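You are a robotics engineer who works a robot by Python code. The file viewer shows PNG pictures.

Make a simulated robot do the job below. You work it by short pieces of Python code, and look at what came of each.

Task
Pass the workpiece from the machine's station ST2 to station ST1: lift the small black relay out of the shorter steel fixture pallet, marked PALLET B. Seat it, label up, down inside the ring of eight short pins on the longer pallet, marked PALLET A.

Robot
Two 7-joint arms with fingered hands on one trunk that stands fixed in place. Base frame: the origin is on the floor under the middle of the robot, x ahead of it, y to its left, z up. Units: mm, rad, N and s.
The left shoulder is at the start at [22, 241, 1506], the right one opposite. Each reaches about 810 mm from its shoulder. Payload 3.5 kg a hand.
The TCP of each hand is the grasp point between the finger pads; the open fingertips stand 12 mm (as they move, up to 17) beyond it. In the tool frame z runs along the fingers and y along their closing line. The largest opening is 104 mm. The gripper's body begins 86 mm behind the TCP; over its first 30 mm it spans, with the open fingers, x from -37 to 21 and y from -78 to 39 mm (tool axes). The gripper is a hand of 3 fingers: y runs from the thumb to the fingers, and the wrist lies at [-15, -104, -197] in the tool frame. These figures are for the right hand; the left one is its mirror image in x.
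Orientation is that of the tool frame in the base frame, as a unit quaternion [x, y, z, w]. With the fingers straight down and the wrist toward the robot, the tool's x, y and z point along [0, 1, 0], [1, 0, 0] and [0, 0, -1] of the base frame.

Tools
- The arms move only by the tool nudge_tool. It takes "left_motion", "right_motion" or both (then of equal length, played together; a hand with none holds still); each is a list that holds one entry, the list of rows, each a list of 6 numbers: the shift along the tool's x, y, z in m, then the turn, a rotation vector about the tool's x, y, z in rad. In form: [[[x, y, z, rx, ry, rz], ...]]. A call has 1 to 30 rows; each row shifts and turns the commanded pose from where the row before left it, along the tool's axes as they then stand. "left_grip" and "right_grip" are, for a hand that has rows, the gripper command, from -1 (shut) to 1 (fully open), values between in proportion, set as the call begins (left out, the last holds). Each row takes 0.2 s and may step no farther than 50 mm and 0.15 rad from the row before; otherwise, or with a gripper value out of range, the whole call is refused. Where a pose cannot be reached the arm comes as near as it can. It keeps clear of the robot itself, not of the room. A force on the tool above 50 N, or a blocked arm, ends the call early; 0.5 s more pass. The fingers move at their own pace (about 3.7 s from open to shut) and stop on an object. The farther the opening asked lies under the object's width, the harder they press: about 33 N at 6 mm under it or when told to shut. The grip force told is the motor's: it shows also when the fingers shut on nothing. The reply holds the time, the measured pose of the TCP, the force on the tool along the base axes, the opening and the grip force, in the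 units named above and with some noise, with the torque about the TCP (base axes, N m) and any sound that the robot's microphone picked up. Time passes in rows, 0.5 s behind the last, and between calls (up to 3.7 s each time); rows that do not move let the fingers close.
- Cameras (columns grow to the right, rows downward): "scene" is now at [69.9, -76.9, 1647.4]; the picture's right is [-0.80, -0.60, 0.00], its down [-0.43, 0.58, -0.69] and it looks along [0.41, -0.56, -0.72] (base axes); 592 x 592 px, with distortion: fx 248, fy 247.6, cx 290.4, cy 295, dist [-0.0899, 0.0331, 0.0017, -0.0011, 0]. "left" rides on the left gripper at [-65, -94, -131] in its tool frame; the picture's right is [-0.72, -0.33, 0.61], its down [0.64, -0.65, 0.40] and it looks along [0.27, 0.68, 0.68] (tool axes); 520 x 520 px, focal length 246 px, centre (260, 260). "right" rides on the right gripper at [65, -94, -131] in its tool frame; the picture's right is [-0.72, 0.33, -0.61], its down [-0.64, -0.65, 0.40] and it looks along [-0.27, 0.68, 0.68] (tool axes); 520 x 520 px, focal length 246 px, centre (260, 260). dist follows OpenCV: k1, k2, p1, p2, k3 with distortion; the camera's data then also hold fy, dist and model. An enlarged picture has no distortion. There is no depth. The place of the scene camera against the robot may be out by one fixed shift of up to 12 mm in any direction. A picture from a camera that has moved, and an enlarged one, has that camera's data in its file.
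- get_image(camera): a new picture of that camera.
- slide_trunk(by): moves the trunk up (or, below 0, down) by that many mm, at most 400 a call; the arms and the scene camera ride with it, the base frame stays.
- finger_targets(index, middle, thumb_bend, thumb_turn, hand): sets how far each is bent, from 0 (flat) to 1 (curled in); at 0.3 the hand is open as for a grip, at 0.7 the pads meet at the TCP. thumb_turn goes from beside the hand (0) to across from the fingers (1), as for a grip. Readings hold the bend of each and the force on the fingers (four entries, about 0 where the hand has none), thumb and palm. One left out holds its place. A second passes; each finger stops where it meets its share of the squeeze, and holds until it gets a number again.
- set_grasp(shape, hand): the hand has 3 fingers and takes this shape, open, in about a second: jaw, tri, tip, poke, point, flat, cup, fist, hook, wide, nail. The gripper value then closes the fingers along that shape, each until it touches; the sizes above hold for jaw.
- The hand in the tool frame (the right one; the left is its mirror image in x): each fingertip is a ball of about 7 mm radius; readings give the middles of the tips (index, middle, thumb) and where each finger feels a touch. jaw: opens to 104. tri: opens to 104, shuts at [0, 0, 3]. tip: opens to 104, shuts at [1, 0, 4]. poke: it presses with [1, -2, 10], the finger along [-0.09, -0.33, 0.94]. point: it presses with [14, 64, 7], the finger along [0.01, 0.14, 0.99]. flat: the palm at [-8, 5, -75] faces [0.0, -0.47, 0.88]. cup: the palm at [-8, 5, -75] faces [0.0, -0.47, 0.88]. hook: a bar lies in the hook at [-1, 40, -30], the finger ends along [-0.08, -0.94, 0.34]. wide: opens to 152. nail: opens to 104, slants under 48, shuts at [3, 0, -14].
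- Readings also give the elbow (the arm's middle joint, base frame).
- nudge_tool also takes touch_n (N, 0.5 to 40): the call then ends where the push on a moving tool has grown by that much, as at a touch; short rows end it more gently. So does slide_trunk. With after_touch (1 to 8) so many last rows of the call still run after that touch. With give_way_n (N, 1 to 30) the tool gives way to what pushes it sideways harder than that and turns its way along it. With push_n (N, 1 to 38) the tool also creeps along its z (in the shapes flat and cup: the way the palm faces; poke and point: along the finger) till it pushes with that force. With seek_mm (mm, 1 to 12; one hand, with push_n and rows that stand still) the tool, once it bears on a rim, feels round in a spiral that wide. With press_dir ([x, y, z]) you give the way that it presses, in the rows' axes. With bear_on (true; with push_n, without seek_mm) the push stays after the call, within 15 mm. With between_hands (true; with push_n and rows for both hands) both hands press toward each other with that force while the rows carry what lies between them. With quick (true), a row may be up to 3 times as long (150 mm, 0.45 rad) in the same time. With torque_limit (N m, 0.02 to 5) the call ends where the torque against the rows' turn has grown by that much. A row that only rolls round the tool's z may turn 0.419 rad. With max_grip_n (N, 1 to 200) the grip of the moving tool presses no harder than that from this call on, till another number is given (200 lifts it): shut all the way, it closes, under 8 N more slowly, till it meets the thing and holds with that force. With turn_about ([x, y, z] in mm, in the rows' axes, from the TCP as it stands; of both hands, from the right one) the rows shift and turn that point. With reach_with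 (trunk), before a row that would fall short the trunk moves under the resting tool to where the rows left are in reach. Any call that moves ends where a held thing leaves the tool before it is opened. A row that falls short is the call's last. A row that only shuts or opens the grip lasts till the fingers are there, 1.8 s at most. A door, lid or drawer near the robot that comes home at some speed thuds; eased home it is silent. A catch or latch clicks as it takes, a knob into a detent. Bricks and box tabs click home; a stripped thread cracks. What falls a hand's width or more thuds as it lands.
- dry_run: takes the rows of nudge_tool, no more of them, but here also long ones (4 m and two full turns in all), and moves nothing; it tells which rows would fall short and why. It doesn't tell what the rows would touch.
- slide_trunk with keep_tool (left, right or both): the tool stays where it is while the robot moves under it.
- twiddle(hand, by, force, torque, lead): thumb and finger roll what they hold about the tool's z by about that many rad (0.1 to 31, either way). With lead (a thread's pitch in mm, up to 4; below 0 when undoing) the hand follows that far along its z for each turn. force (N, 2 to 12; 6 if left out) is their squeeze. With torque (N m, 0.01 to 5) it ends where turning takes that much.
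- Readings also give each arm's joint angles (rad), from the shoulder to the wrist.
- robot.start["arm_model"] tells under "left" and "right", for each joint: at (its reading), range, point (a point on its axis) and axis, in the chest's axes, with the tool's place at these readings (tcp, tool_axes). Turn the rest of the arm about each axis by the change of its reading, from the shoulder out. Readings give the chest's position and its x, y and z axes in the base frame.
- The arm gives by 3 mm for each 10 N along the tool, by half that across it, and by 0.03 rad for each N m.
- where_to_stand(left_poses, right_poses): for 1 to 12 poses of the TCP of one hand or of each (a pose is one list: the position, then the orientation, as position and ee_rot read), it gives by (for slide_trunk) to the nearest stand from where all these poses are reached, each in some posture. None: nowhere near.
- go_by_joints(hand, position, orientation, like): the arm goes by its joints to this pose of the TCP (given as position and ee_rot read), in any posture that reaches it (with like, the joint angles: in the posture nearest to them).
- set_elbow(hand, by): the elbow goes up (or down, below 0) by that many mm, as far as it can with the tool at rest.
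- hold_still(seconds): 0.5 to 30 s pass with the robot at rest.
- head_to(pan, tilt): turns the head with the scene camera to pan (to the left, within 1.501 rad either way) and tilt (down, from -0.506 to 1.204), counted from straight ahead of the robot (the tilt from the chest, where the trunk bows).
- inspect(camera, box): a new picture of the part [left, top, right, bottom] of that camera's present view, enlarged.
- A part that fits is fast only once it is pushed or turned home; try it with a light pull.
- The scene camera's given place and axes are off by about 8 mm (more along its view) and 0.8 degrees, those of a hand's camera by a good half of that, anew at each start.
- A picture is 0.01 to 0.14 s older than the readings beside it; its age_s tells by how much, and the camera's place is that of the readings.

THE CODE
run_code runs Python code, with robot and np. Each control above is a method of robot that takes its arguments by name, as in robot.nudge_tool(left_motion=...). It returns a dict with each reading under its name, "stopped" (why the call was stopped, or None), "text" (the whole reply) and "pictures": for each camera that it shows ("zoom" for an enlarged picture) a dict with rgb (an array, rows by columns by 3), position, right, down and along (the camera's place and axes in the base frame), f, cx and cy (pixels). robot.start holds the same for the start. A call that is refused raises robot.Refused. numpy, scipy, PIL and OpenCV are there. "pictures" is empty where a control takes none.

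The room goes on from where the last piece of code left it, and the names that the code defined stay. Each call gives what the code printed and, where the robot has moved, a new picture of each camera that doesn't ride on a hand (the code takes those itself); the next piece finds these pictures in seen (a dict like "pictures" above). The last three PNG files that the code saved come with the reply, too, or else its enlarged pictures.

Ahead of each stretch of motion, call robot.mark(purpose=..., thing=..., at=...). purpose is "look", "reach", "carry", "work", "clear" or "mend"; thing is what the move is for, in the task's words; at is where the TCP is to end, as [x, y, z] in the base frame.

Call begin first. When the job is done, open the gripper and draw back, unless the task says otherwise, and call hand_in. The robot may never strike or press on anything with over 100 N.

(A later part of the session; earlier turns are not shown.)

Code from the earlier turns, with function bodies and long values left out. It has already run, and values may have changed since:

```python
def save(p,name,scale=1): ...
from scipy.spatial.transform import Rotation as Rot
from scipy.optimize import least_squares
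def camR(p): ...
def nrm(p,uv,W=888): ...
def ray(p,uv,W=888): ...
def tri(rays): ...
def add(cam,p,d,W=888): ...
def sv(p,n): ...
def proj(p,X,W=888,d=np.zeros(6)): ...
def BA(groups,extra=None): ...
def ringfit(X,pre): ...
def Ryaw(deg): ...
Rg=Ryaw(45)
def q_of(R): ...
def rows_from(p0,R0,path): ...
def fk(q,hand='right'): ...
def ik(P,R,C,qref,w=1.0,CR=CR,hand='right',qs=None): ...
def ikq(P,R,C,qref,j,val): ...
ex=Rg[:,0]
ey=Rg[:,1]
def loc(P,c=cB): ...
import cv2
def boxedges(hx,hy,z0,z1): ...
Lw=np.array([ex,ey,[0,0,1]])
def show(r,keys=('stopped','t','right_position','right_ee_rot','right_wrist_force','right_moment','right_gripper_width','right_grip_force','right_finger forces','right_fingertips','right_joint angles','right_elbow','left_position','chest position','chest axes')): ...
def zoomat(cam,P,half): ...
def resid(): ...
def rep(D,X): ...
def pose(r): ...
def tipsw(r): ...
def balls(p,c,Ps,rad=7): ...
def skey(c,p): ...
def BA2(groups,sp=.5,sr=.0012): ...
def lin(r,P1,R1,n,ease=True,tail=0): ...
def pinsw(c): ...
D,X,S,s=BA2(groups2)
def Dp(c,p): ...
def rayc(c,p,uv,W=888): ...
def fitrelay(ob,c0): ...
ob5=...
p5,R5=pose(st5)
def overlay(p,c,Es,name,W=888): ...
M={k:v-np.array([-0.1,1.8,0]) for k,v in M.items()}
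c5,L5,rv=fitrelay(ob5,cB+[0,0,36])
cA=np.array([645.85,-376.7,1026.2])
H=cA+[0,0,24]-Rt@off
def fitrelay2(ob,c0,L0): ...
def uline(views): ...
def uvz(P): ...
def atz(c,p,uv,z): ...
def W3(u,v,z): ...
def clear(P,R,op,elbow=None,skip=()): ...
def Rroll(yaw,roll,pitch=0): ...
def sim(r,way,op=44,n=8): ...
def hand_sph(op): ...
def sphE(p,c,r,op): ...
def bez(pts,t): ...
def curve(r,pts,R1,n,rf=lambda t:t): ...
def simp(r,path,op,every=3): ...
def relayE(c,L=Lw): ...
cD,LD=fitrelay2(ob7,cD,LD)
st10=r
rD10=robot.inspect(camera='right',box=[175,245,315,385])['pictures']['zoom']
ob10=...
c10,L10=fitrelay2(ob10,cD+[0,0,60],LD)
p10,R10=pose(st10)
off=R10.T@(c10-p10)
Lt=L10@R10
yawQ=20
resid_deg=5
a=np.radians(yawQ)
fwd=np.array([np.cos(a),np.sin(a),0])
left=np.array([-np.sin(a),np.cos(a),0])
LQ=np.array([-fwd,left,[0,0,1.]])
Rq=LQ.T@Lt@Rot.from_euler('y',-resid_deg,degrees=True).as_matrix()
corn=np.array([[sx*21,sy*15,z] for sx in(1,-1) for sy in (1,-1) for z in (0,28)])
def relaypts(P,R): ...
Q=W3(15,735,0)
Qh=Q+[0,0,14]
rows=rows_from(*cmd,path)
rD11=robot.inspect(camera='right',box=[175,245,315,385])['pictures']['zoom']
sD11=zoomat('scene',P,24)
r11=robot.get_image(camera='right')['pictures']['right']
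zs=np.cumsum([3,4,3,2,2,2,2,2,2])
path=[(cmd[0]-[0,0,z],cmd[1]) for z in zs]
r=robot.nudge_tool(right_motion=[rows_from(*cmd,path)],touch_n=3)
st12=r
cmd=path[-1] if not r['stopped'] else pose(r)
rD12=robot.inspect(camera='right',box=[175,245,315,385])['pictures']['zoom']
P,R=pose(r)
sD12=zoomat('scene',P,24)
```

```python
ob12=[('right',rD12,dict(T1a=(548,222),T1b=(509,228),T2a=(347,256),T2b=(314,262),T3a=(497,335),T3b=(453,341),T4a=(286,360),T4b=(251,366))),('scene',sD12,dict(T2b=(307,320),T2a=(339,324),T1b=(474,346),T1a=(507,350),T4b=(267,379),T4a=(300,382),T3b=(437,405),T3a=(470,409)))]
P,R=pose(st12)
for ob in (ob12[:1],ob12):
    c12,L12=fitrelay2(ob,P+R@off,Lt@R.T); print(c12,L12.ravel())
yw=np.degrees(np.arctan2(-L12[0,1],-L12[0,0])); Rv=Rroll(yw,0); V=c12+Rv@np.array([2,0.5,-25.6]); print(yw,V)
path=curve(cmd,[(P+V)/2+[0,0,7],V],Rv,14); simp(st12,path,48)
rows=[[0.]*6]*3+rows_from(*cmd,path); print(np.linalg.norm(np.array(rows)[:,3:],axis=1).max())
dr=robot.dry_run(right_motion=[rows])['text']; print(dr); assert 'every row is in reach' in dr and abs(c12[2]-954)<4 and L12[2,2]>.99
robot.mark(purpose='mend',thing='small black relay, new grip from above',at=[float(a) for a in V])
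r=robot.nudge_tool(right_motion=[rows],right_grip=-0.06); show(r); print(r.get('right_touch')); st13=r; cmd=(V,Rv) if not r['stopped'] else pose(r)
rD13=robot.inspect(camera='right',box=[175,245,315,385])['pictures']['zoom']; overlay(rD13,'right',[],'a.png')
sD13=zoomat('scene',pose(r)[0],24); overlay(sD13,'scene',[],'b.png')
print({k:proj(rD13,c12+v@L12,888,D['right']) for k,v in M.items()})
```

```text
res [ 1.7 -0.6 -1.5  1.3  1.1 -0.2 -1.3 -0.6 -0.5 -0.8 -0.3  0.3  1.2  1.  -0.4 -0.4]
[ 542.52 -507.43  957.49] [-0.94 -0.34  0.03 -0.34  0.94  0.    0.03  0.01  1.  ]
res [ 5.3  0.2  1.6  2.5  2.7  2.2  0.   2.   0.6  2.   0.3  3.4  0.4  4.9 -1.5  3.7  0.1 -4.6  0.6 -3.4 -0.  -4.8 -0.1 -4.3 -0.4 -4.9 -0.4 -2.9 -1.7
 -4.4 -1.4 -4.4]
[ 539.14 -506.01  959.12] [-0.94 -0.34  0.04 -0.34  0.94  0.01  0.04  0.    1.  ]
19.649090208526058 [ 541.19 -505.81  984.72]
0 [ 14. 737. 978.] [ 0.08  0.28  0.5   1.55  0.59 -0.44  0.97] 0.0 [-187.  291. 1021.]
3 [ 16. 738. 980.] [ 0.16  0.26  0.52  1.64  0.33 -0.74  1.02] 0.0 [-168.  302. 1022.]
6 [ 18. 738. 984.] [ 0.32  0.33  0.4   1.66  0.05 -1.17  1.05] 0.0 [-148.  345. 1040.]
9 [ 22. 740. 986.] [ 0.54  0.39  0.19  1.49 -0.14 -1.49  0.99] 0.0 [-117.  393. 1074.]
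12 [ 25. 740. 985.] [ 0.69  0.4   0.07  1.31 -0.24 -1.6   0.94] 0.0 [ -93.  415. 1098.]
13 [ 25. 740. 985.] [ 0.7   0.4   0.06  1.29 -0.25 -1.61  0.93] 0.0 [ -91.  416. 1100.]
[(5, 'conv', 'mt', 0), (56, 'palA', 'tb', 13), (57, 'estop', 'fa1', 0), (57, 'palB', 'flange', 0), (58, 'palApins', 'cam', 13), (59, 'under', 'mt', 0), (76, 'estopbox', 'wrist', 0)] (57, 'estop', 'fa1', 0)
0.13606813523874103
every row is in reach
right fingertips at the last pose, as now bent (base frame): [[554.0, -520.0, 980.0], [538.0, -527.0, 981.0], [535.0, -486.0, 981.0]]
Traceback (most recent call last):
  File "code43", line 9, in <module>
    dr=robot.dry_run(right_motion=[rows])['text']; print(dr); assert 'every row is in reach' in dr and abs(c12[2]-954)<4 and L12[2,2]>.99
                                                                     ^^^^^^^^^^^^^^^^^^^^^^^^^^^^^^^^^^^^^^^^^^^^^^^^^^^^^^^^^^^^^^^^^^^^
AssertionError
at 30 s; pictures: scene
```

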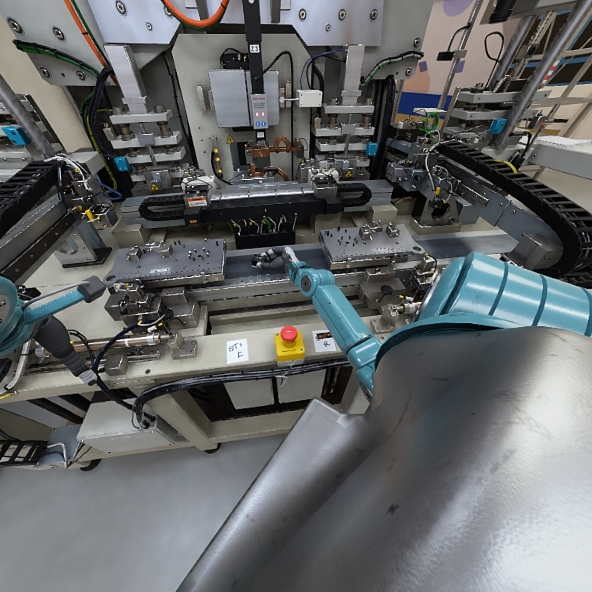

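```python
c12=np.array([541.2,-506.9,957.3]); yw=19.8; Rv=Rroll(yw,0); V=c12+Rv@np.array([2,0.3,-25.6])
path=curve(cmd,[(P+V)/2+[0,0,7],V],Rv,14)
rows=[[0.]*6]*3+rows_from(*cmd,path)
robot.mark(purpose='mend',thing='small black relay, new grip from above',at=[float(a) for a in V])
r=robot.nudge_tool(right_motion=[rows],right_grip=-0.06); show(r); print(r.get('right_touch')); st13=r; cmd=(V,Rv) if not r['stopped'] else pose(r); print(V,q_of(Rv))
rD13=robot.inspect(camera='right',box=[175,245,315,385])['pictures']['zoom']; overlay(rD13,'right',[],'a.png')
sD13=zoomat('scene',pose(r)[0],24); overlay(sD13,'scene',[],'b.png')
print({k:proj(rD13,c12+v@L12,888,D['right']) for k,v in M.items()})
```

```text
stopped None
t 35.0
right_position [542.6, -505.8, 982.6]
right_ee_rot [0.985, 0.172, -0.004, 0.001]
right_wrist_force [0.8, 0.4, 0.1]
right_moment [-0.02, -0.01, 0.0]
right_gripper_width 46.7
right_grip_force 0.0
right_finger forces [0.1, 0.0, 0.0, 0.0, 0.0, 0.0]
right_fingertips [[6.0, 31.3, 4.3], [-11.1, 31.5, 4.3], [0.8, -32.1, 2.6]]
right_joint angles [0.705, 0.379, 0.073, 1.278, -0.274, -1.597, 0.92]
right_elbow [233.2, -353.1, 1099.9]
left_position [472.5, -28.8, 1129.2]
chest position [22.2, 0.2, 1307.0]
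chest axes [[0.9981, 0.0, -0.0609], [0.0, 1.0, 0.0], [0.0609, 0.0, 0.9981]]
None
[ 543.18 -506.5   982.9 ] [0.9851093261547739, 0.17192910027940955, 0.0, 0.0]
{'T1a': array([749.05, 387.9 ]), 'T1b': array([712.95, 358.86]), 'T2a': array([559.99, 231.32]), 'T2b': array([520.94, 198.2 ]), 'T3a': array([714.07, 508.15]), 'T3b': array([674.84, 478.94]), 'T4a': array([509.86, 346.72]), 'T4b': array([467.16, 312.83]), 'NL': array([583.24, 457.68])}
at 35 s; pictures: scene, a.png, b.png
```

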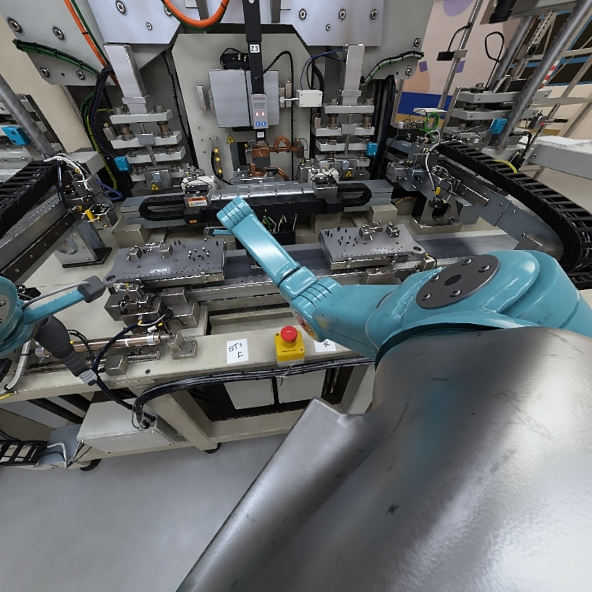

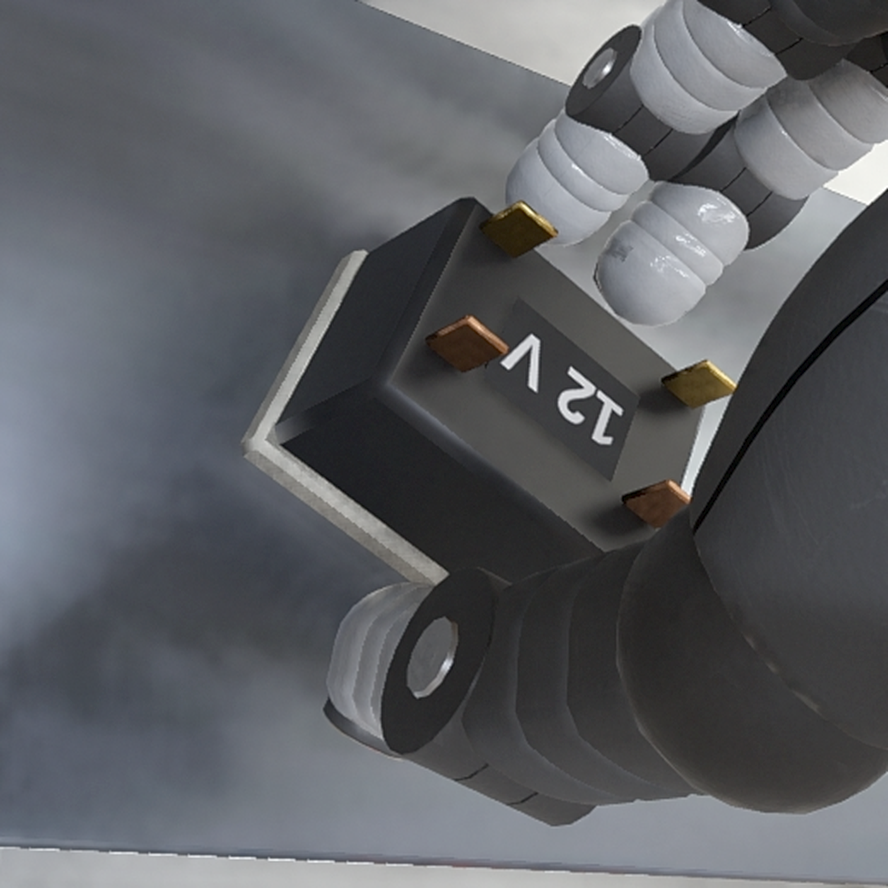

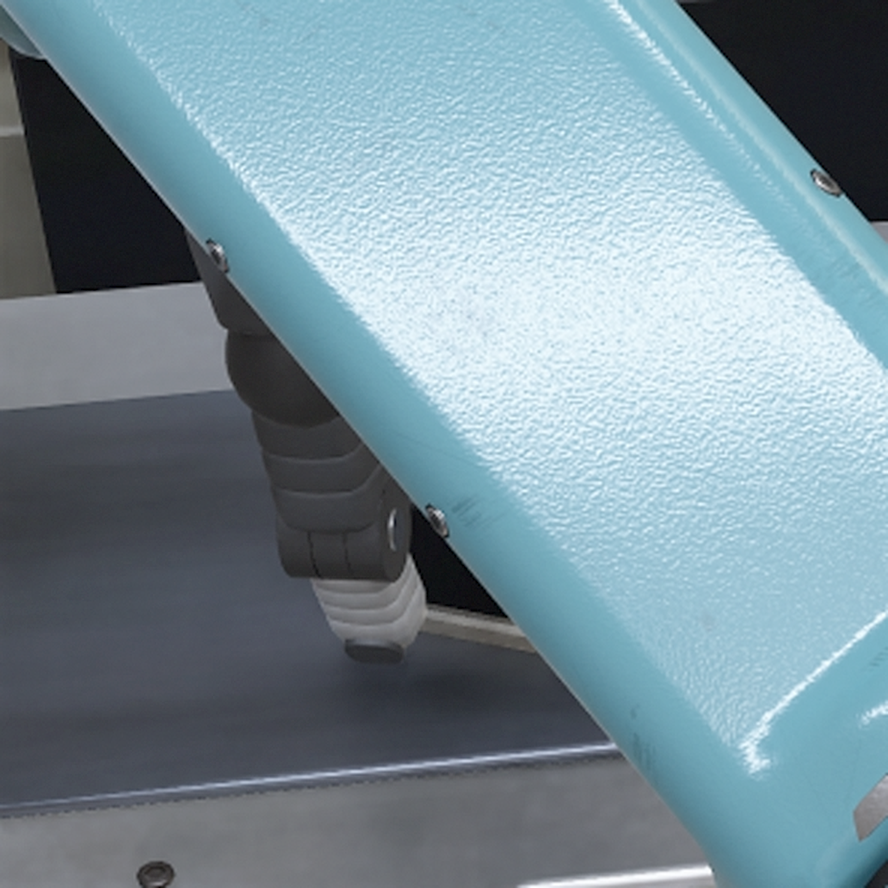

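```python
M['FR']=M['NL']*[-1,-1,1]; print(M['FR'])
ob13=[('right',rD13,dict(T2b=(522,201),T2a=(558,232),T4b=(469,315),T4a=(509,348),T1b=(705,360),T3b=(667,479),FR=(241,451)))]
c13,L13=fitrelay2(ob13,c12,L12); p13,R13=pose(st13); print(c13,L13.ravel(),R13.T@(c13-p13),np.degrees(np.arctan2(-L13[0,1],-L13[0,0])))
c_,L_=fitrelay2(ob5[:1],c5,L5); print('first grip by hand camera alone',R5.T@(c_-p5))
overlay(rD13,'right',relayE(c13,L13),'a.png');overlay(sD13,'scene',relayE(c13,L13)+[(balls(sD13,'scene',tipsw(st13)),(255,255,0))],'b.png')
```

```text
[-20.49  14.23  -0.32]
res [-2.  -1.4 -0.3  0.9 -0.1 -0.5  1.1  0.4 -0.8  0.5  1.3  1.   0.8 -0.9]
[ 542.38 -506.72  955.91] [-0.94 -0.35 -0.   -0.35  0.94  0.02  0.   -0.02  1.  ] [-0.3   0.78 26.69] 20.34758930509466
res [-0.6 -1.4 -0.3  2.1  1.  -1.4  0.8  0.3 -1.3 -0.4  0.5  0.7]
first grip by hand camera alone [-0.98 -0.39 23.4 ]
at 35 s; pictures: a.png, b.png
```

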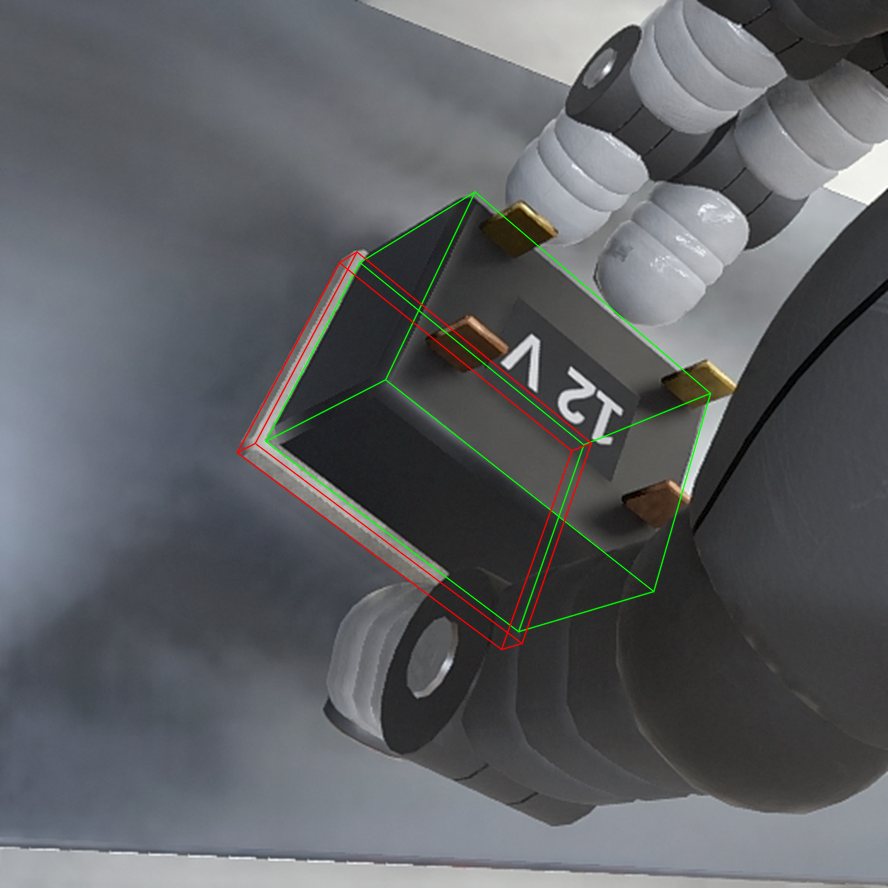

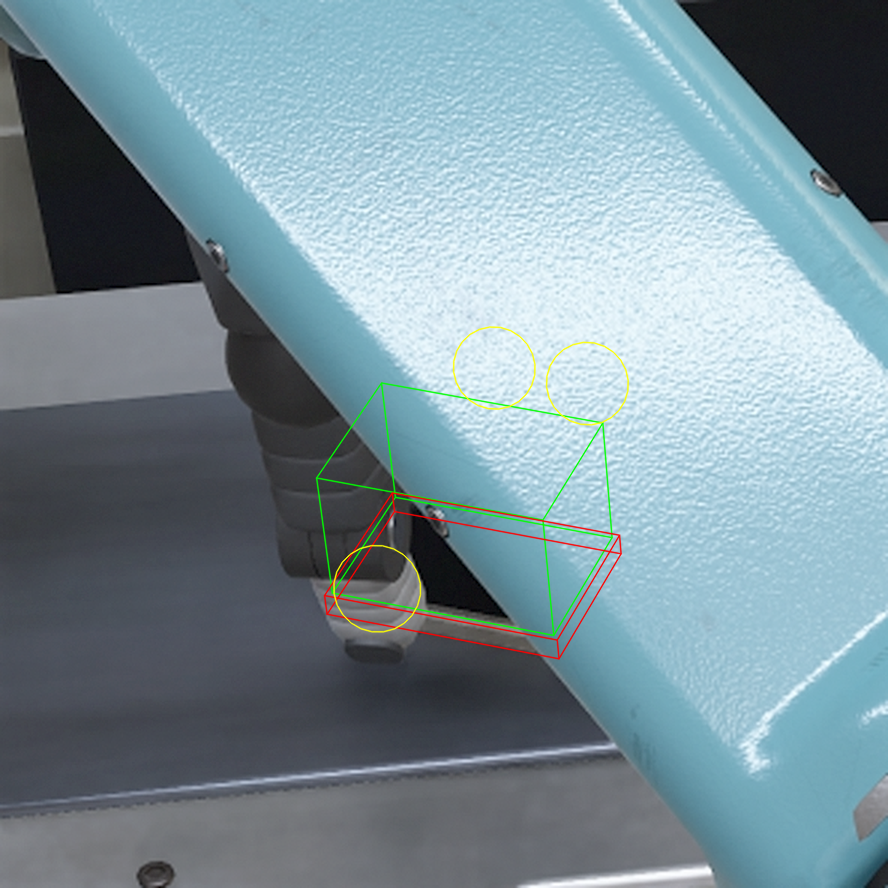

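```python
V2=cmd[0]+Rv@np.array([0.8,0.4,1.2])
robot.mark(purpose='mend',thing='small black relay, new grip from above',at=[float(a) for a in V2])
r=robot.nudge_tool(right_motion=[rows_from(*cmd,[(V2,Rv)])+[[0.]*6]*5],right_grip=-1,max_grip_n=26); show(r); print(r.get('right_touch')); st14=r; cmd=(V2,Rv) if not r['stopped'] else pose(r)
rD14=robot.inspect(camera='right',box=[175,245,315,385])['pictures']['zoom']; overlay(rD14,'right',[],'a.png')
```

```text
stopped None
t 36.6
right_position [545.1, -505.3, 980.2]
right_ee_rot [0.985, 0.172, -0.002, 0.0]
right_wrist_force [0.1, 0.1, 0.4]
right_moment [0.0, 0.03, 0.02]
right_gripper_width 22.3
right_grip_force 26.3
right_finger forces [15.4, 9.6, 0.1, 0.0, 25.0, 0.0]
right_fingertips [[7.8, 17.8, 4.0], [-9.5, 19.3, 4.0], [-0.2, -20.3, 2.1]]
right_joint angles [0.707, 0.379, 0.072, 1.267, -0.274, -1.587, 0.923]
right_elbow [233.2, -353.1, 1099.9]
left_position [472.5, -28.8, 1129.2]
chest position [22.3, 0.2, 1307.0]
chest axes [[0.9981, 0.0, -0.061], [0.0, 1.0, 0.0], [0.061, 0.0, 0.9981]]
[[6.7, 13.7, 3.9], [-9.9, 13.5, 3.5], [0.2, -15.9, 3.2]]
at 37 s; pictures: scene, a.png
```

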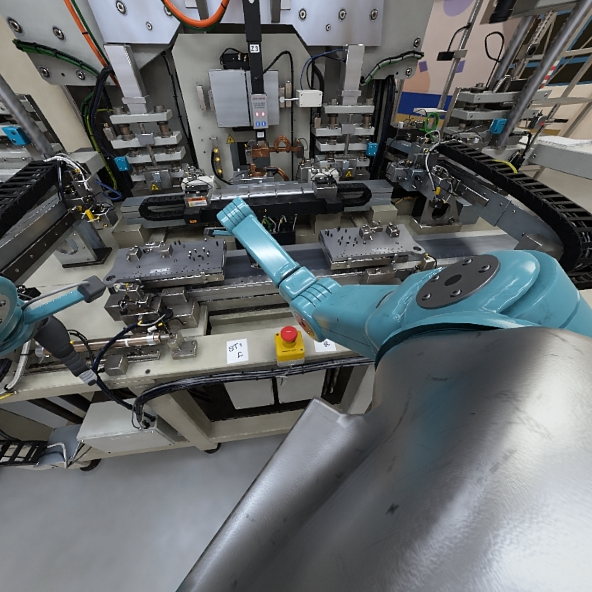

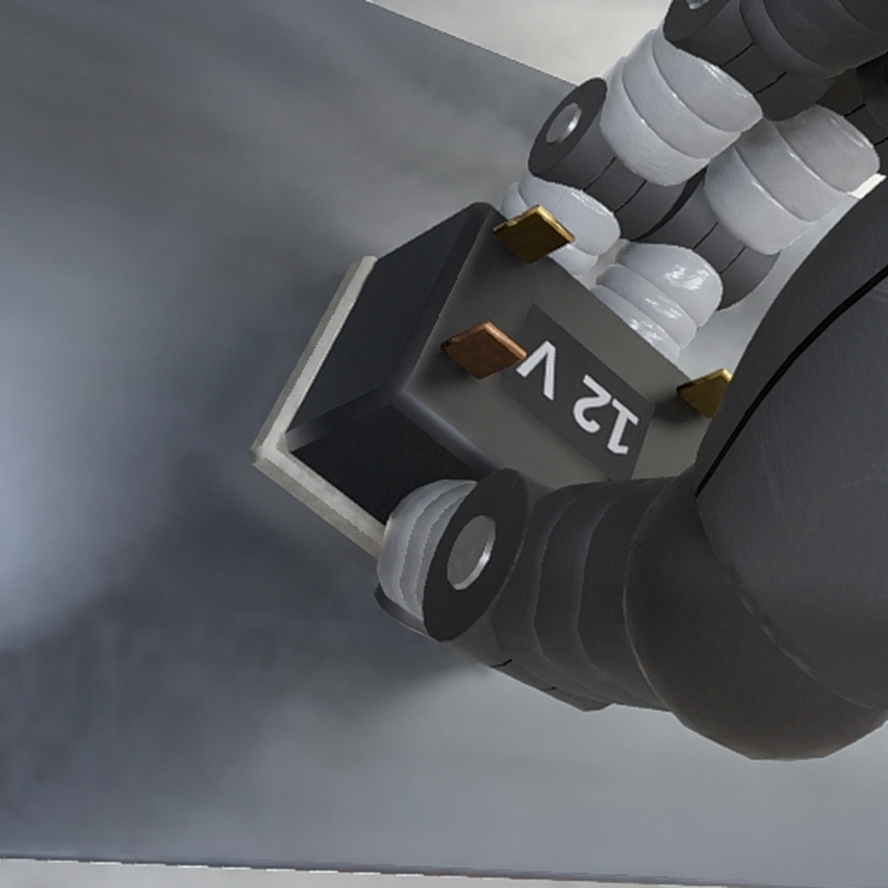

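```python
ob14=[('right',rD14,dict(T2b=(538,205),T2a=(575,238),T4b=(486,320),T4a=(528,354),T1b=(724,369),FR=(249,458)))]
c14,L14=fitrelay2(ob14,c13,L13); p14,R14=pose(st14); off=R14.T@(c14-p14); Lt=L14@R14
np.set_printoptions(precision=3); print(c14,off,Lt,L14,sep='\n'); np.set_printoptions(precision=2)
LA=np.array([-ex,-ey,[0,0,1.]])
Rt=LA.T@Lt; rv=Rot.from_matrix(Rg.T@Rt).as_rotvec(); print(np.degrees(rv)); rv[:2]*=.5; Rt=Rg@Rot.from_rotvec(rv).as_matrix()
H=cA+[0,0,21]-Rt@off; print(H,uvz(H))
path=curve(cmd,[W3(20,740,1120),W3(70,735,1125),H+[0,0,45],H],Rt,17); simp(st14,path+[(H-[0,0,22],Rt)],26)
for P,R in path:
    U=np.array([uvz(x) for x in relaypts(P,R)]); print('umax %.0f zmin %.0f'%(U[:,0].max(),U[:,2].min()),end='; ')
rows=rows_from(*cmd,path); print(np.linalg.norm(np.array(rows)[:,:3],axis=1).max())
print(robot.dry_run(right_motion=[rows+[[0,0,.026,0,0,0]]])['text'])
```

```text
res [-0.5 -1.7  0.5 -0.2  0.2 -0.2 -0.1  1.1 -0.8  0.8  0.7  0.3]
[ 542.601 -504.174  958.732]
[-1.885 -1.891 21.477]
[[-1.     0.001  0.013]
 [-0.001 -1.    -0.028]
 [-0.013  0.028 -1.   ]]
[[-0.941 -0.339 -0.009]
 [-0.34   0.94   0.029]
 [ 0.002 -0.03   1.   ]]
[-1.61 -0.72  0.05]
[ 648.4  -376.4  1068.69] [ 192.34  724.64 1068.69]
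0 [ 26. 743. 984.] [ 0.71  0.38  0.08  1.28 -0.27 -1.59  0.91] 0.0 [ -87.  416. 1100.]
3 [  26.  742. 1018.] [ 0.73  0.41  0.08  1.36 -0.23 -1.66  0.83] 0.0 [ -89.  423. 1107.]
6 [  43.  739. 1079.] [ 0.83  0.43  0.05  1.42 -0.19 -1.77  0.71] 0.0 [ -79.  438. 1129.]
9 [ 109.  732. 1110.] [ 0.98  0.35 -0.05  1.32 -0.19 -1.76  0.67] 0.0 [ -40.  443. 1156.]
12 [ 171.  726. 1096.] [ 1.05  0.26 -0.11  1.15 -0.2  -1.64  0.68] 0.0 [  -8.  436. 1168.]
15 [ 192.  725. 1071.] [ 1.04  0.23 -0.13  1.08 -0.19 -1.55  0.69] 0.0 [  -2.  430. 1165.]
17 [ 192.  725. 1047.] [ 1.    0.23 -0.13  1.06 -0.19 -1.5   0.71] 0.0 [  -5.  425. 1155.]
[(-8, 'palApins', 'it', 17), (8, 'palA', 'it', 17), (18, 'conv', 'it', 0), (63, 'stA', 'tt', 17), (72, 'under', 'it', 0), (76, 'estop', 'fa9', 0), (114, 'estopbox', 'fa9', 0)] (76, 'estop', 'fa9', 0)
umax 51 zmin 962; umax 51 zmin 969; umax 50 zmin 980; umax 50 zmin 996; umax 52 zmin 1015; umax 56 zmin 1036; umax 66 zmin 1057; umax 83 zmin 1075; umax 106 zmin 1085; umax 130 zmin 1088; umax 154 zmin 1086; umax 174 zmin 1081; umax 191 zmin 1074; umax 203 zmin 1065; umax 210 zmin 1056; umax 211 zmin 1049; umax 211 zmin 1047; 0.025478069622006376
every row is in reach
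right fingertips at the last pose, as now bent (base frame): [[666.0, -383.0, 1038.0], [655.0, -396.0, 1038.0], [634.0, -361.0, 1038.0]]
at 37 s; pictures: scene
```

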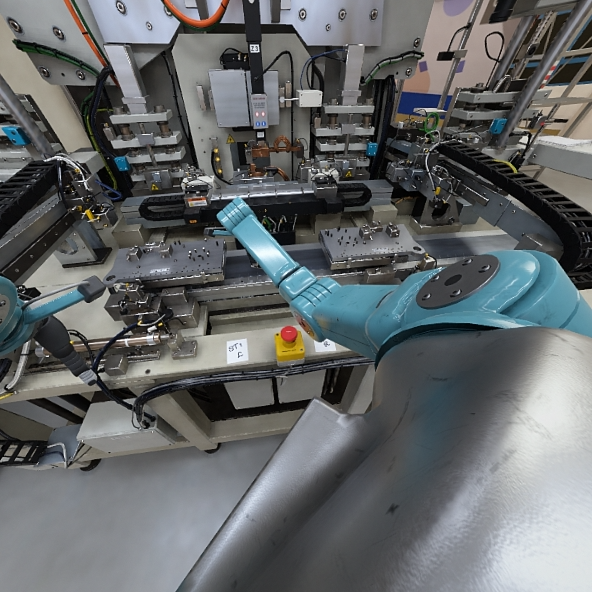

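```python
def fitflat(ob,c0,yaw0,zprior=None):
    def LL(a): return np.array([[-np.cos(a),-np.sin(a),0],[-np.sin(a),np.cos(a),0],[0,0,1.]])
    def res(x):
        r_=np.concatenate([proj(p,x[:3]+M[k]@LL(x[3]),888,Dp(c,p))-uv for c,p,d in ob for k,uv in d.items()])
        return r_ if zprior is None else np.r_[r_,(x[2]-zprior[0])/zprior[1]]
    s=least_squares(res,np.r_[c0,np.radians(yaw0)]); print('res',s.fun.round(1)); return s.x[:3],LL(s.x[3]),np.degrees(s.x[3])
print(fitflat(ob13,c13,20)[::2])
c14,L14,yy=fitflat(ob14,c13,20,(956.5,.7)); off=R14.T@(c14-p14); Lt=L14@R14; print(c14,yy,off)
Rt=LA.T@Lt; H=cA+[0,0,21]-Rt@off; print(H,q_of(Rt))
path=curve(cmd,[W3(20,740,1115),W3(70,735,1120),H+[0,0,40],H],Rt,17)
robot.mark(purpose='carry',thing='small black relay to the ring of eight pins on PALLET A',at=[float(a) for a in H])
r=robot.nudge_tool(right_motion=[rows_from(*cmd,path)]); show(r); print(r.get('right_touch')); st15=r; cmd=(H,Rt) if not r['stopped'] else pose(r)
P=pose(r)[0]
rA15=robot.inspect(camera='right',box=[175,260,315,400])['pictures']['zoom']; sA15=zoomat('scene',P+[0,0,-22],24); lA15=zoomat('left',P+[0,0,-22],55)
overlay(rA15,'right',[],'a.png');overlay(sA15,'scene',[],'b.png');overlay(lA15,'left',[],'c.png')
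for i in range(1,9): print(i,proj(rA15,X['A%d'%i],888,D['right']),proj(sA15,X['A%d'%i],888,D['scene']))
```

```text
res [-2.  -1.8 -0.   0.5 -1.7  1.  -0.1  1.8  0.8 -0.5  1.3  1.6  2.  -2.9]
(array([ 542.56, -507.08,  956.23]), np.float64(20.610635681339186))
res [-0.5 -1.6  0.9 -0.4 -2.5  1.9 -2.4  2.9  1.3 -0.2  3.5 -2.9  3.3]
[ 542.67 -505.08  958.79] 20.051152685987955 [-2.13 -1.02 21.42]
[ 648.15 -375.88 1068.61] [0.9246804498449637, 0.3807388408428748, -0.0019529676642684028, 0.000432047962874705]
stopped None
t 40.3
right_position [648.3, -374.1, 1066.6]
right_ee_rot [0.924, 0.382, -0.004, 0.0]
right_wrist_force [0.7, -0.1, -0.3]
right_moment [0.0, -0.04, -0.03]
right_gripper_width 21.8
right_grip_force 25.9
right_finger forces [16.4, 8.0, 0.0, 0.0, 24.3, 0.0]
right_fingertips [[6.3, 18.1, 3.9], [-10.0, 18.1, 3.9], [1.0, -20.1, 3.0]]
right_joint angles [1.049, 0.227, -0.136, 1.056, -0.178, -1.552, 0.691]
right_elbow [302.1, -306.2, 1164.9]
left_position [472.5, -28.8, 1129.2]
chest position [21.7, -0.6, 1306.6]
chest axes [[0.9981, 0.0, -0.0612], [0.0, 1.0, 0.0], [0.0612, 0.0, 0.9981]]
[[5.6, 14.6, 4.0], [-9.9, 13.8, 4.2], [0.9, -15.7, 2.3]]
1 [400.16 207.46] [434.37 430.13]
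2 [529.49 314.1 ] [587.44 417.03]
3 [573.47 441.87] [666.29 451.07]
4 [535.14 548.68] [656.85 509.94]
5 [423.46 572.49] [560.87 561.54]
6 [270.61 460.32] [401.09 575.77]
7 [226.72 313.61] [321.81 539.23]
8 [285.27 211.56] [337.26 479.7 ]
at 40 s; pictures: scene, a.png, b.png, c.png
```

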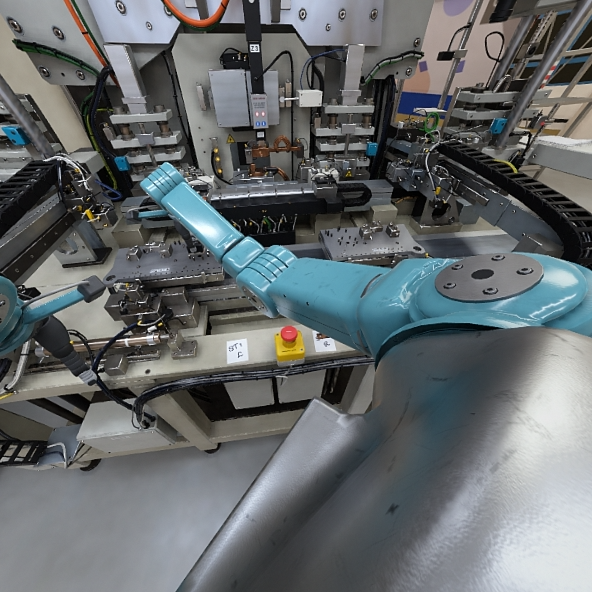

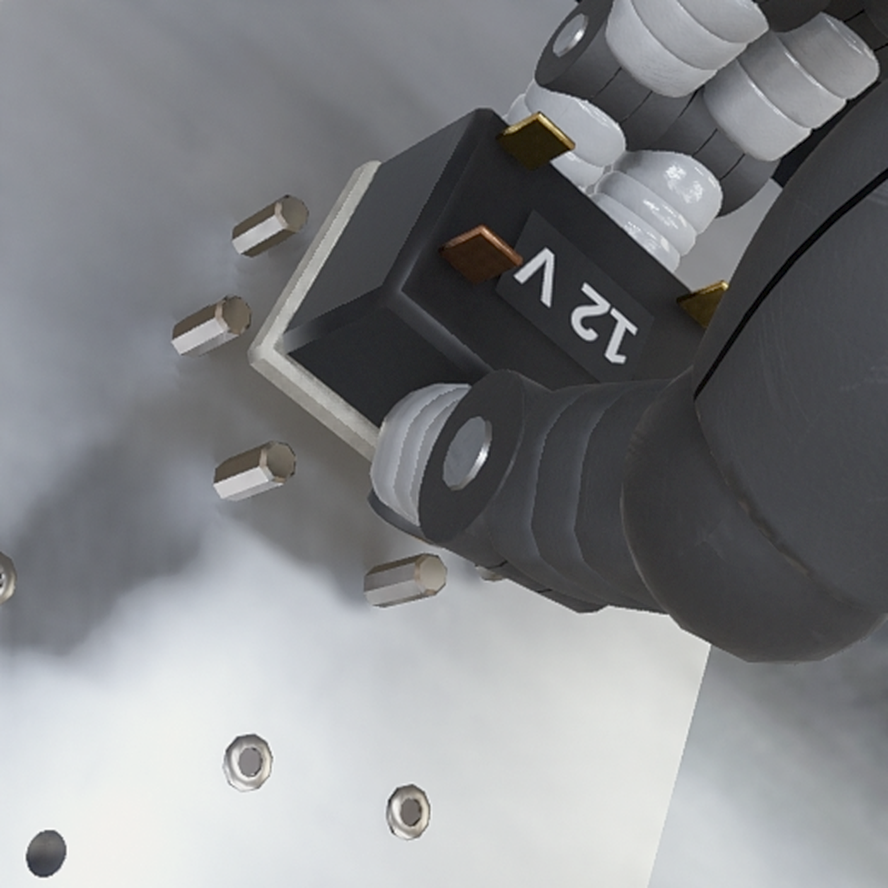

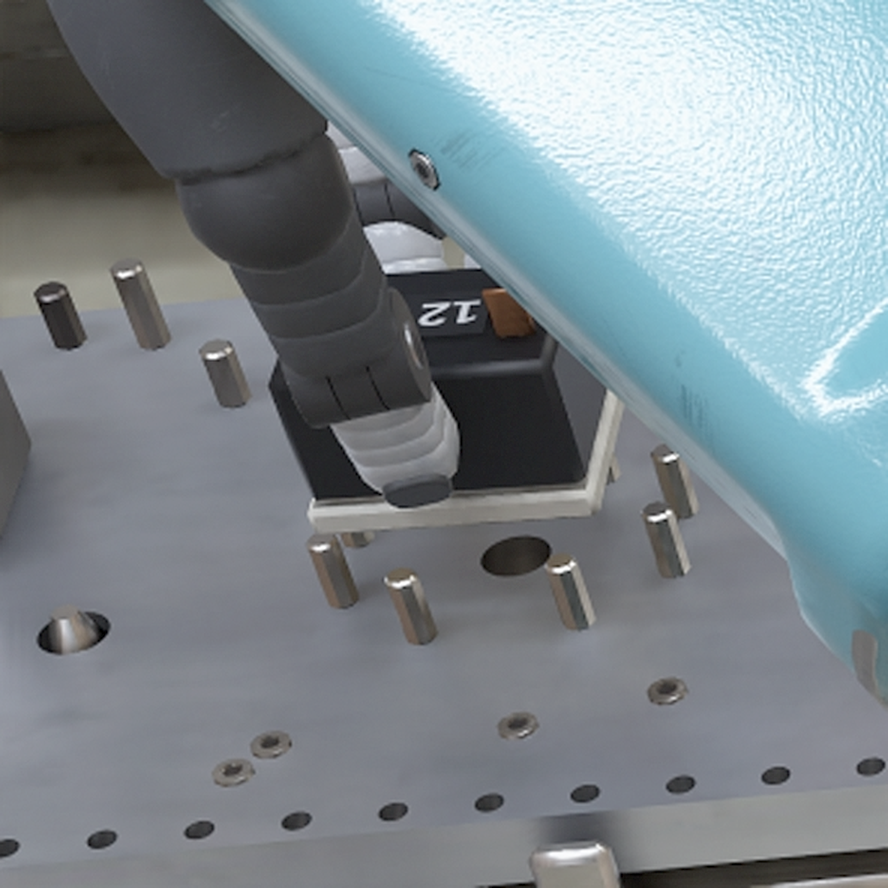

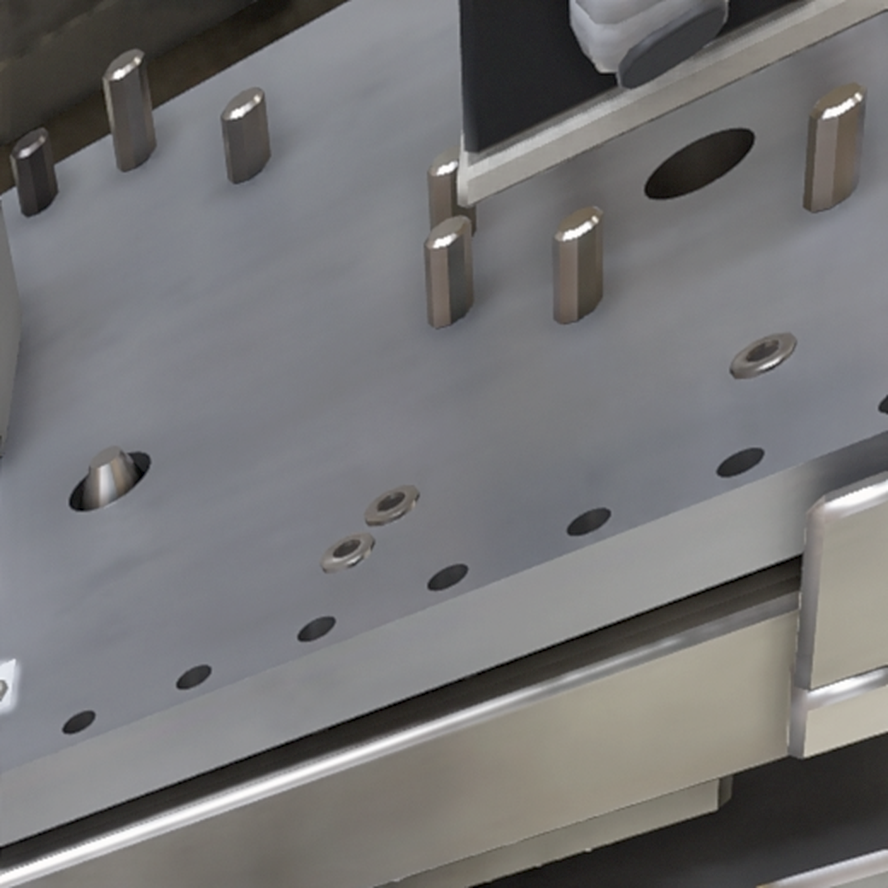

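```python
def localize(c,p,d):
    def res(x): return np.r_[np.concatenate([proj(p,X[k],888,D[c]+x)-uv for k,uv in d.items()]),x/np.array([1.5]*3+[.003]*3)]
    s=least_squares(res,np.zeros(6),x_scale='jac'); S[skey(c,p)]=s.x; print(c,camR(p)@s.x[:3],np.degrees(s.x[3:]),np.abs(s.fun[:-6]).max())
localize('right',rA15,dict(A8=(294,212),A7=(235,315),A6=(280,461),A5=(431,573),As2=(249,762),As1=(410,811)))
localize('scene',sA15,dict(A3=(665,451),A4=(656,509),A5=(560,561),A6=(400,575),A7=(320,540),Ah=(516,555),As1=(667,689),As2=(517,723),As3=(271,742),As4=(233,770)))
localize('left',lA15,dict(A7=(448,229),A6=(579,220),A5=(840,99),Ah=(699,163),As2=(762,352),As3=(392,503),As4=(347,550),Ap=(244,100)))
M['FL']=M['NL']*[1,-1,1]
ob15=[('right',rA15,dict(T2b=(537,112),T2a=(575,146),T4b=(482,226),T4a=(524,260),T1b=(723,280),FR=(247,359))),('scene',sA15,dict(T3b=(481,290),FR=(313,532),FL=(596,517))),('left',lA15,dict(FR=(462,207)))]
p15,R15=pose(st15)
for ob in (ob15[:1],ob15[:2],ob15):
    c15,L15=fitrelay2(ob,cA+[0,0,20],LA); print('rel',loc(c15,cA),'rot',np.degrees(Lw@Rot.from_matrix(L15.T@LA).as_rotvec()),'in hand',R15.T@(c15-p15))
overlay(rA15,'right',relayE(c15,L15),'a.png');overlay(sA15,'scene',relayE(c15,L15),'b.png');overlay(lA15,'left',relayE(c15,L15),'c.png')
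```

```text
right [ 0.47  0.83 -0.19] [-0.06 -0.02  0.1 ] 1.2500142801588936
scene [-0.67  0.9   0.02] [0.03 0.03 0.04] 1.500411981079651
left [ 1.43 -0.25  0.6 ] [-0.03  0.01  0.01] 1.5057891650267834
res [ 0.5 -1.6  0.1 -0.4  0.2 -0.6 -0.5  1.5 -1.   0.6  0.7  0.5]
rel [ 2.46 -1.12 17.65] rot [ 1.12  0.32 -1.43] in hand [-0.95 -0.94 22.76]
res [ 0.7 -1.4  0.  -0.2  1.1 -0.1  0.2  1.9 -2.3  0.5 -0.  -0.2  0.5 -0.2  4.4  1.2 -5.4 -1.8]
rel [ 2.6  -0.99 17.38] rot [ 1.21  0.78 -1.21] in hand [-0.8  -0.81 23.03]
res [ 0.7 -1.5  0.  -0.3  1.2 -0.   0.2  2.  -2.6  0.4 -0.6 -0.6  0.3 -0.   3.5  1.  -6.  -1.6  1.9 -0. ]
rel [ 2.73 -0.99 17.41] rot [ 1.16  0.94 -1.14] in hand [-0.68 -0.81 22.99]
at 40 s; pictures: a.png, b.png, c.png
```

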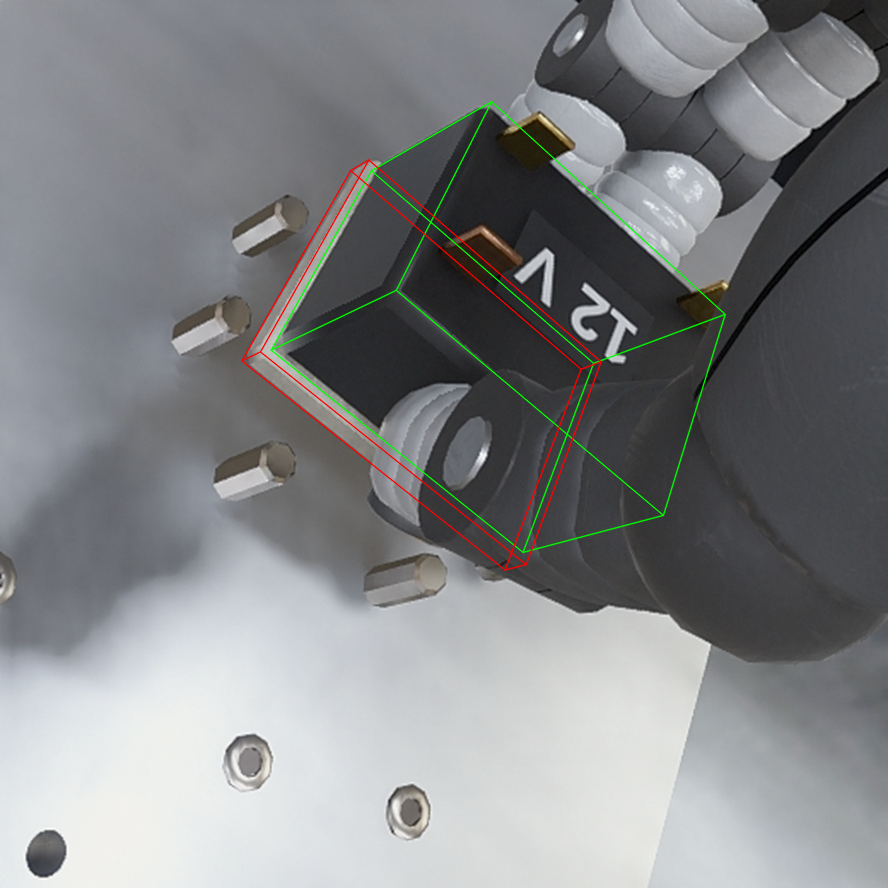

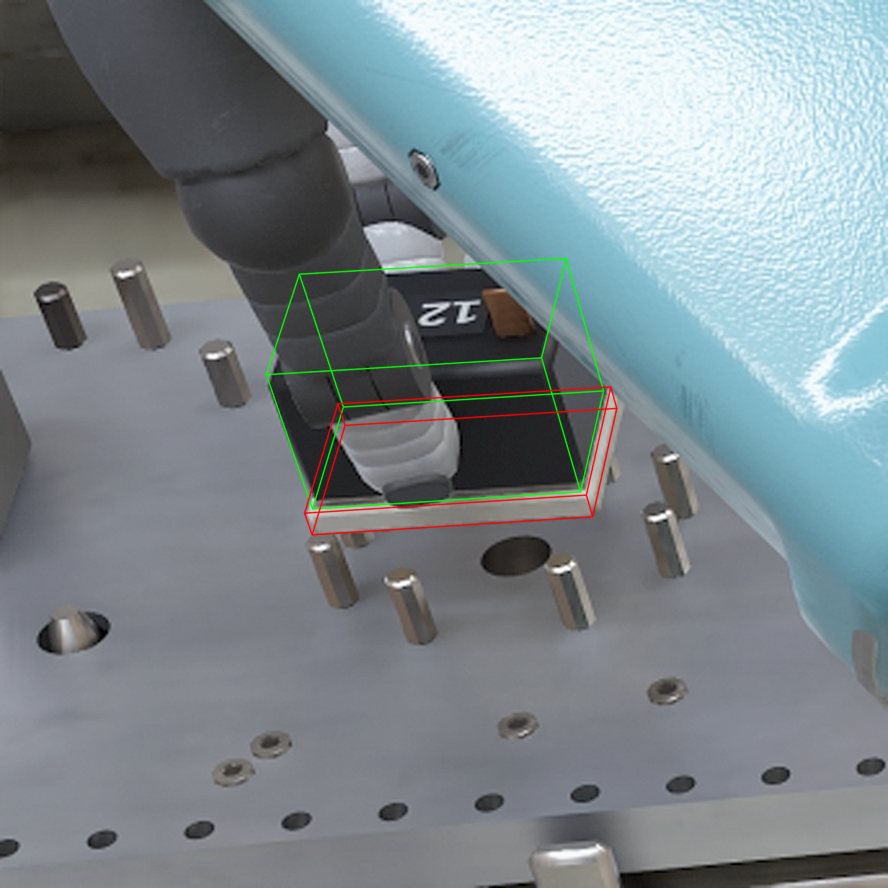

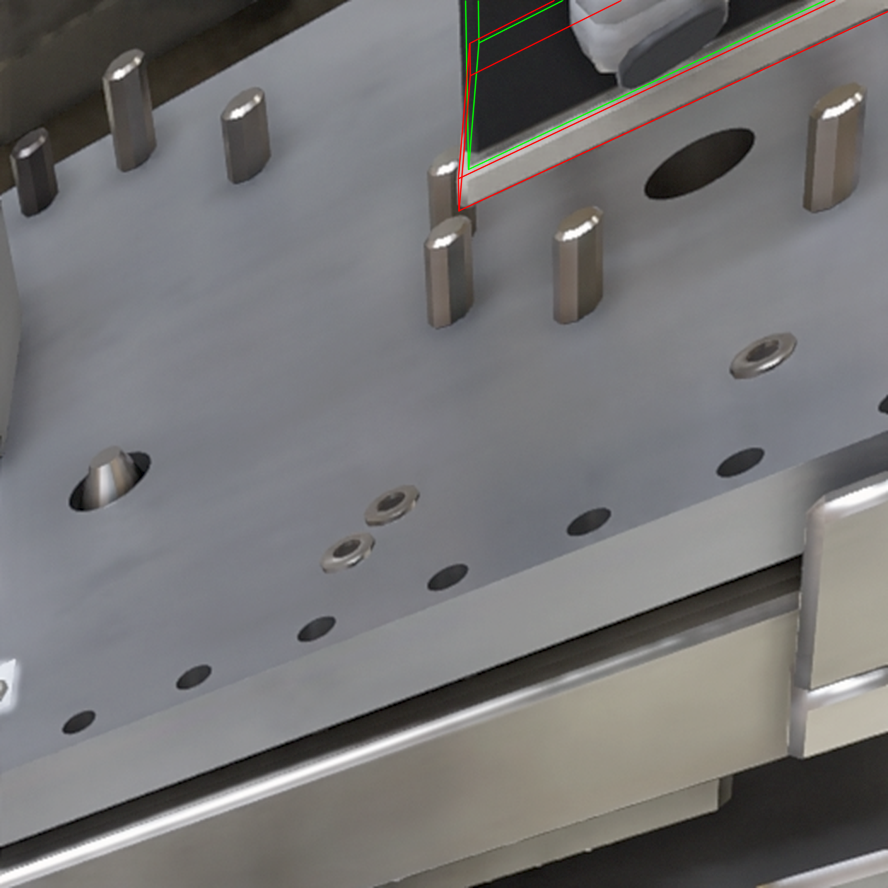

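```python
off=R15.T@(cA+np.array([2.5,-.95,17.4])@Lw-p15); Lt=L15@R15
dR=Rot.from_rotvec(-np.radians([1.0,.6,-1.1])@Lw).as_matrix()
Rn=dR@R15; Pn=cA+[0,0,15]-Rn@off
tgt=(cmd[0]+Pn-p15,dR@cmd[1])
robot.mark(purpose='carry',thing='small black relay into the ring of eight pins on PALLET A',at=[float(a) for a in Pn-[0,0,15]])
r=robot.nudge_tool(right_motion=[rows_from(*cmd,curve(cmd,[tgt[0]],tgt[1],2))],touch_n=4); show(r); st16=r; cmd=tgt if not r['stopped'] else pose(r)
P,R=pose(r); print('pred',loc(P+R@off,cA),np.degrees(Lw@Rot.from_matrix((Lt@R.T).T@LA).as_rotvec()))
rA16=robot.inspect(camera='right',box=[175,260,315,400])['pictures']['zoom']; sA16=zoomat('scene',p15+[0,0,-22],24); lA16=zoomat('left',p15+[0,0,-22],55)
def track(pa,pb,d,w=22,srch=60):
    A=cv2.resize(pa['rgb'],(888,888),interpolation=cv2.INTER_CUBIC);B=cv2.resize(pb['rgb'],(888,888),interpolation=cv2.INTER_CUBIC);out={}
    m=w+srch;A=cv2.copyMakeBorder(A,m,m,m,m,cv2.BORDER_REPLICATE);B=cv2.copyMakeBorder(B,m,m,m,m,cv2.BORDER_REPLICATE)
    for k,(x,y) in d.items():
        xi,yi=int(round(x))+m,int(round(y))+m
        Rm=cv2.matchTemplate(B[yi-m:yi+m+1,xi-m:xi+m+1],A[yi-w:yi+w+1,xi-w:xi+w+1],cv2.TM_CCOEFF_NORMED); _,v,_,l=cv2.minMaxLoc(Rm)
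        if v>.8: out[k]=(x+l[0]-srch,y+l[1]-srch)
    return out
F15=dict(right=dict(A8=(294,212),A7=(235,315),A6=(280,461),A5=(431,573),As2=(249,762),As1=(410,811)),scene=dict(A6=(400,575),A5=(560,561),As1=(667,689),As2=(517,723),As3=(271,742),As4=(233,770)),left=dict(A6=(579,220),A5=(840,99),As2=(762,352),As3=(392,503),As4=(347,550),Ap=(244,100)))
ob16=[]
for (c,pa,d),pb in zip(ob15,(rA16,sA16,lA16)):
    t=track(pa,pb,F15[c],srch=35); localize(c,pb,t); t2=track(pa,pb,d,14,40); print(t,t2); ob16.append((c,pb,t2))
c16,L16=fitrelay2(ob16,c15,L15); print('rel',loc(c16,cA),'rot',np.degrees(Lw@Rot.from_matrix(L16.T@LA).as_rotvec()))
overlay(rA16,'right',relayE(c16,L16),'a.png');overlay(sA16,'scene',relayE(c16,L16),'b.png')
```

```text
stopped None
t 41.2
right_position [646.2, -376.6, 1065.9]
right_ee_rot [0.921, 0.39, -0.004, 0.011]
right_wrist_force [-0.2, -1.0, -0.4]
right_moment [-0.01, -0.02, 0.0]
right_gripper_width 21.8
right_grip_force 25.9
right_finger forces [16.3, 8.0, 0.1, 0.0, 24.3, 0.0]
right_fingertips [[6.3, 18.1, 3.9], [-10.0, 18.1, 3.9], [1.0, -20.1, 3.0]]
right_joint angles [1.025, 0.236, -0.143, 1.093, -0.178, -1.545, 0.677]
right_elbow [300.0, -305.9, 1159.1]
left_position [472.4, -28.9, 1129.3]
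chest position [21.5, -0.7, 1306.6]
chest axes [[0.9981, 0.0, -0.0611], [0.0, 1.0, 0.0001], [0.0611, -0.0001, 0.9981]]
pred [-0.96 -0.18 16.7 ] [ 0.01  0.46 -0.15]
right [ 0.15 -1.99 -0.25] [-0.06  0.08  0.1 ] 0.9158738864824727
{'A8': (282, 195), 'A7': (221, 296), 'A6': (265, 444), 'As2': (229, 752), 'As1': (392, 806)} {'T2b': (537, 112), 'T2a': (575, 146), 'T4b': (482, 226), 'T4a': (524, 260), 'T1b': (723, 280), 'FR': (247, 359)}
scene [-0.42  0.42  0.17] [ 0.    0.01 -0.  ] 0.7022405354837247
{'A6': (400, 575), 'A5': (560, 561), 'As1': (667, 689), 'As2': (517, 723), 'As3': (271, 742), 'As4': (233, 770)} {'FR': (313, 532), 'FL': (621, 520)}
left [1.41 0.18 0.45] [-0.03  0.08 -0.05] 1.677632029734923
{'A6': (577, 221), 'A5': (839, 100), 'As2': (760, 353), 'As3': (390, 504), 'As4': (347, 550), 'Ap': (243, 101)} {}
res [  1.9  -3.6   1.4  -2.    2.8   1.2   2.1   3.5  -1.3  -0.1  -6.2  -0.9  16.6   5.2 -16.2  -2.6]
rel [ 1.09 -1.64 17.34] rot [-0.18  1.54  0.55]
at 41 s; pictures: scene, a.png, b.png
```

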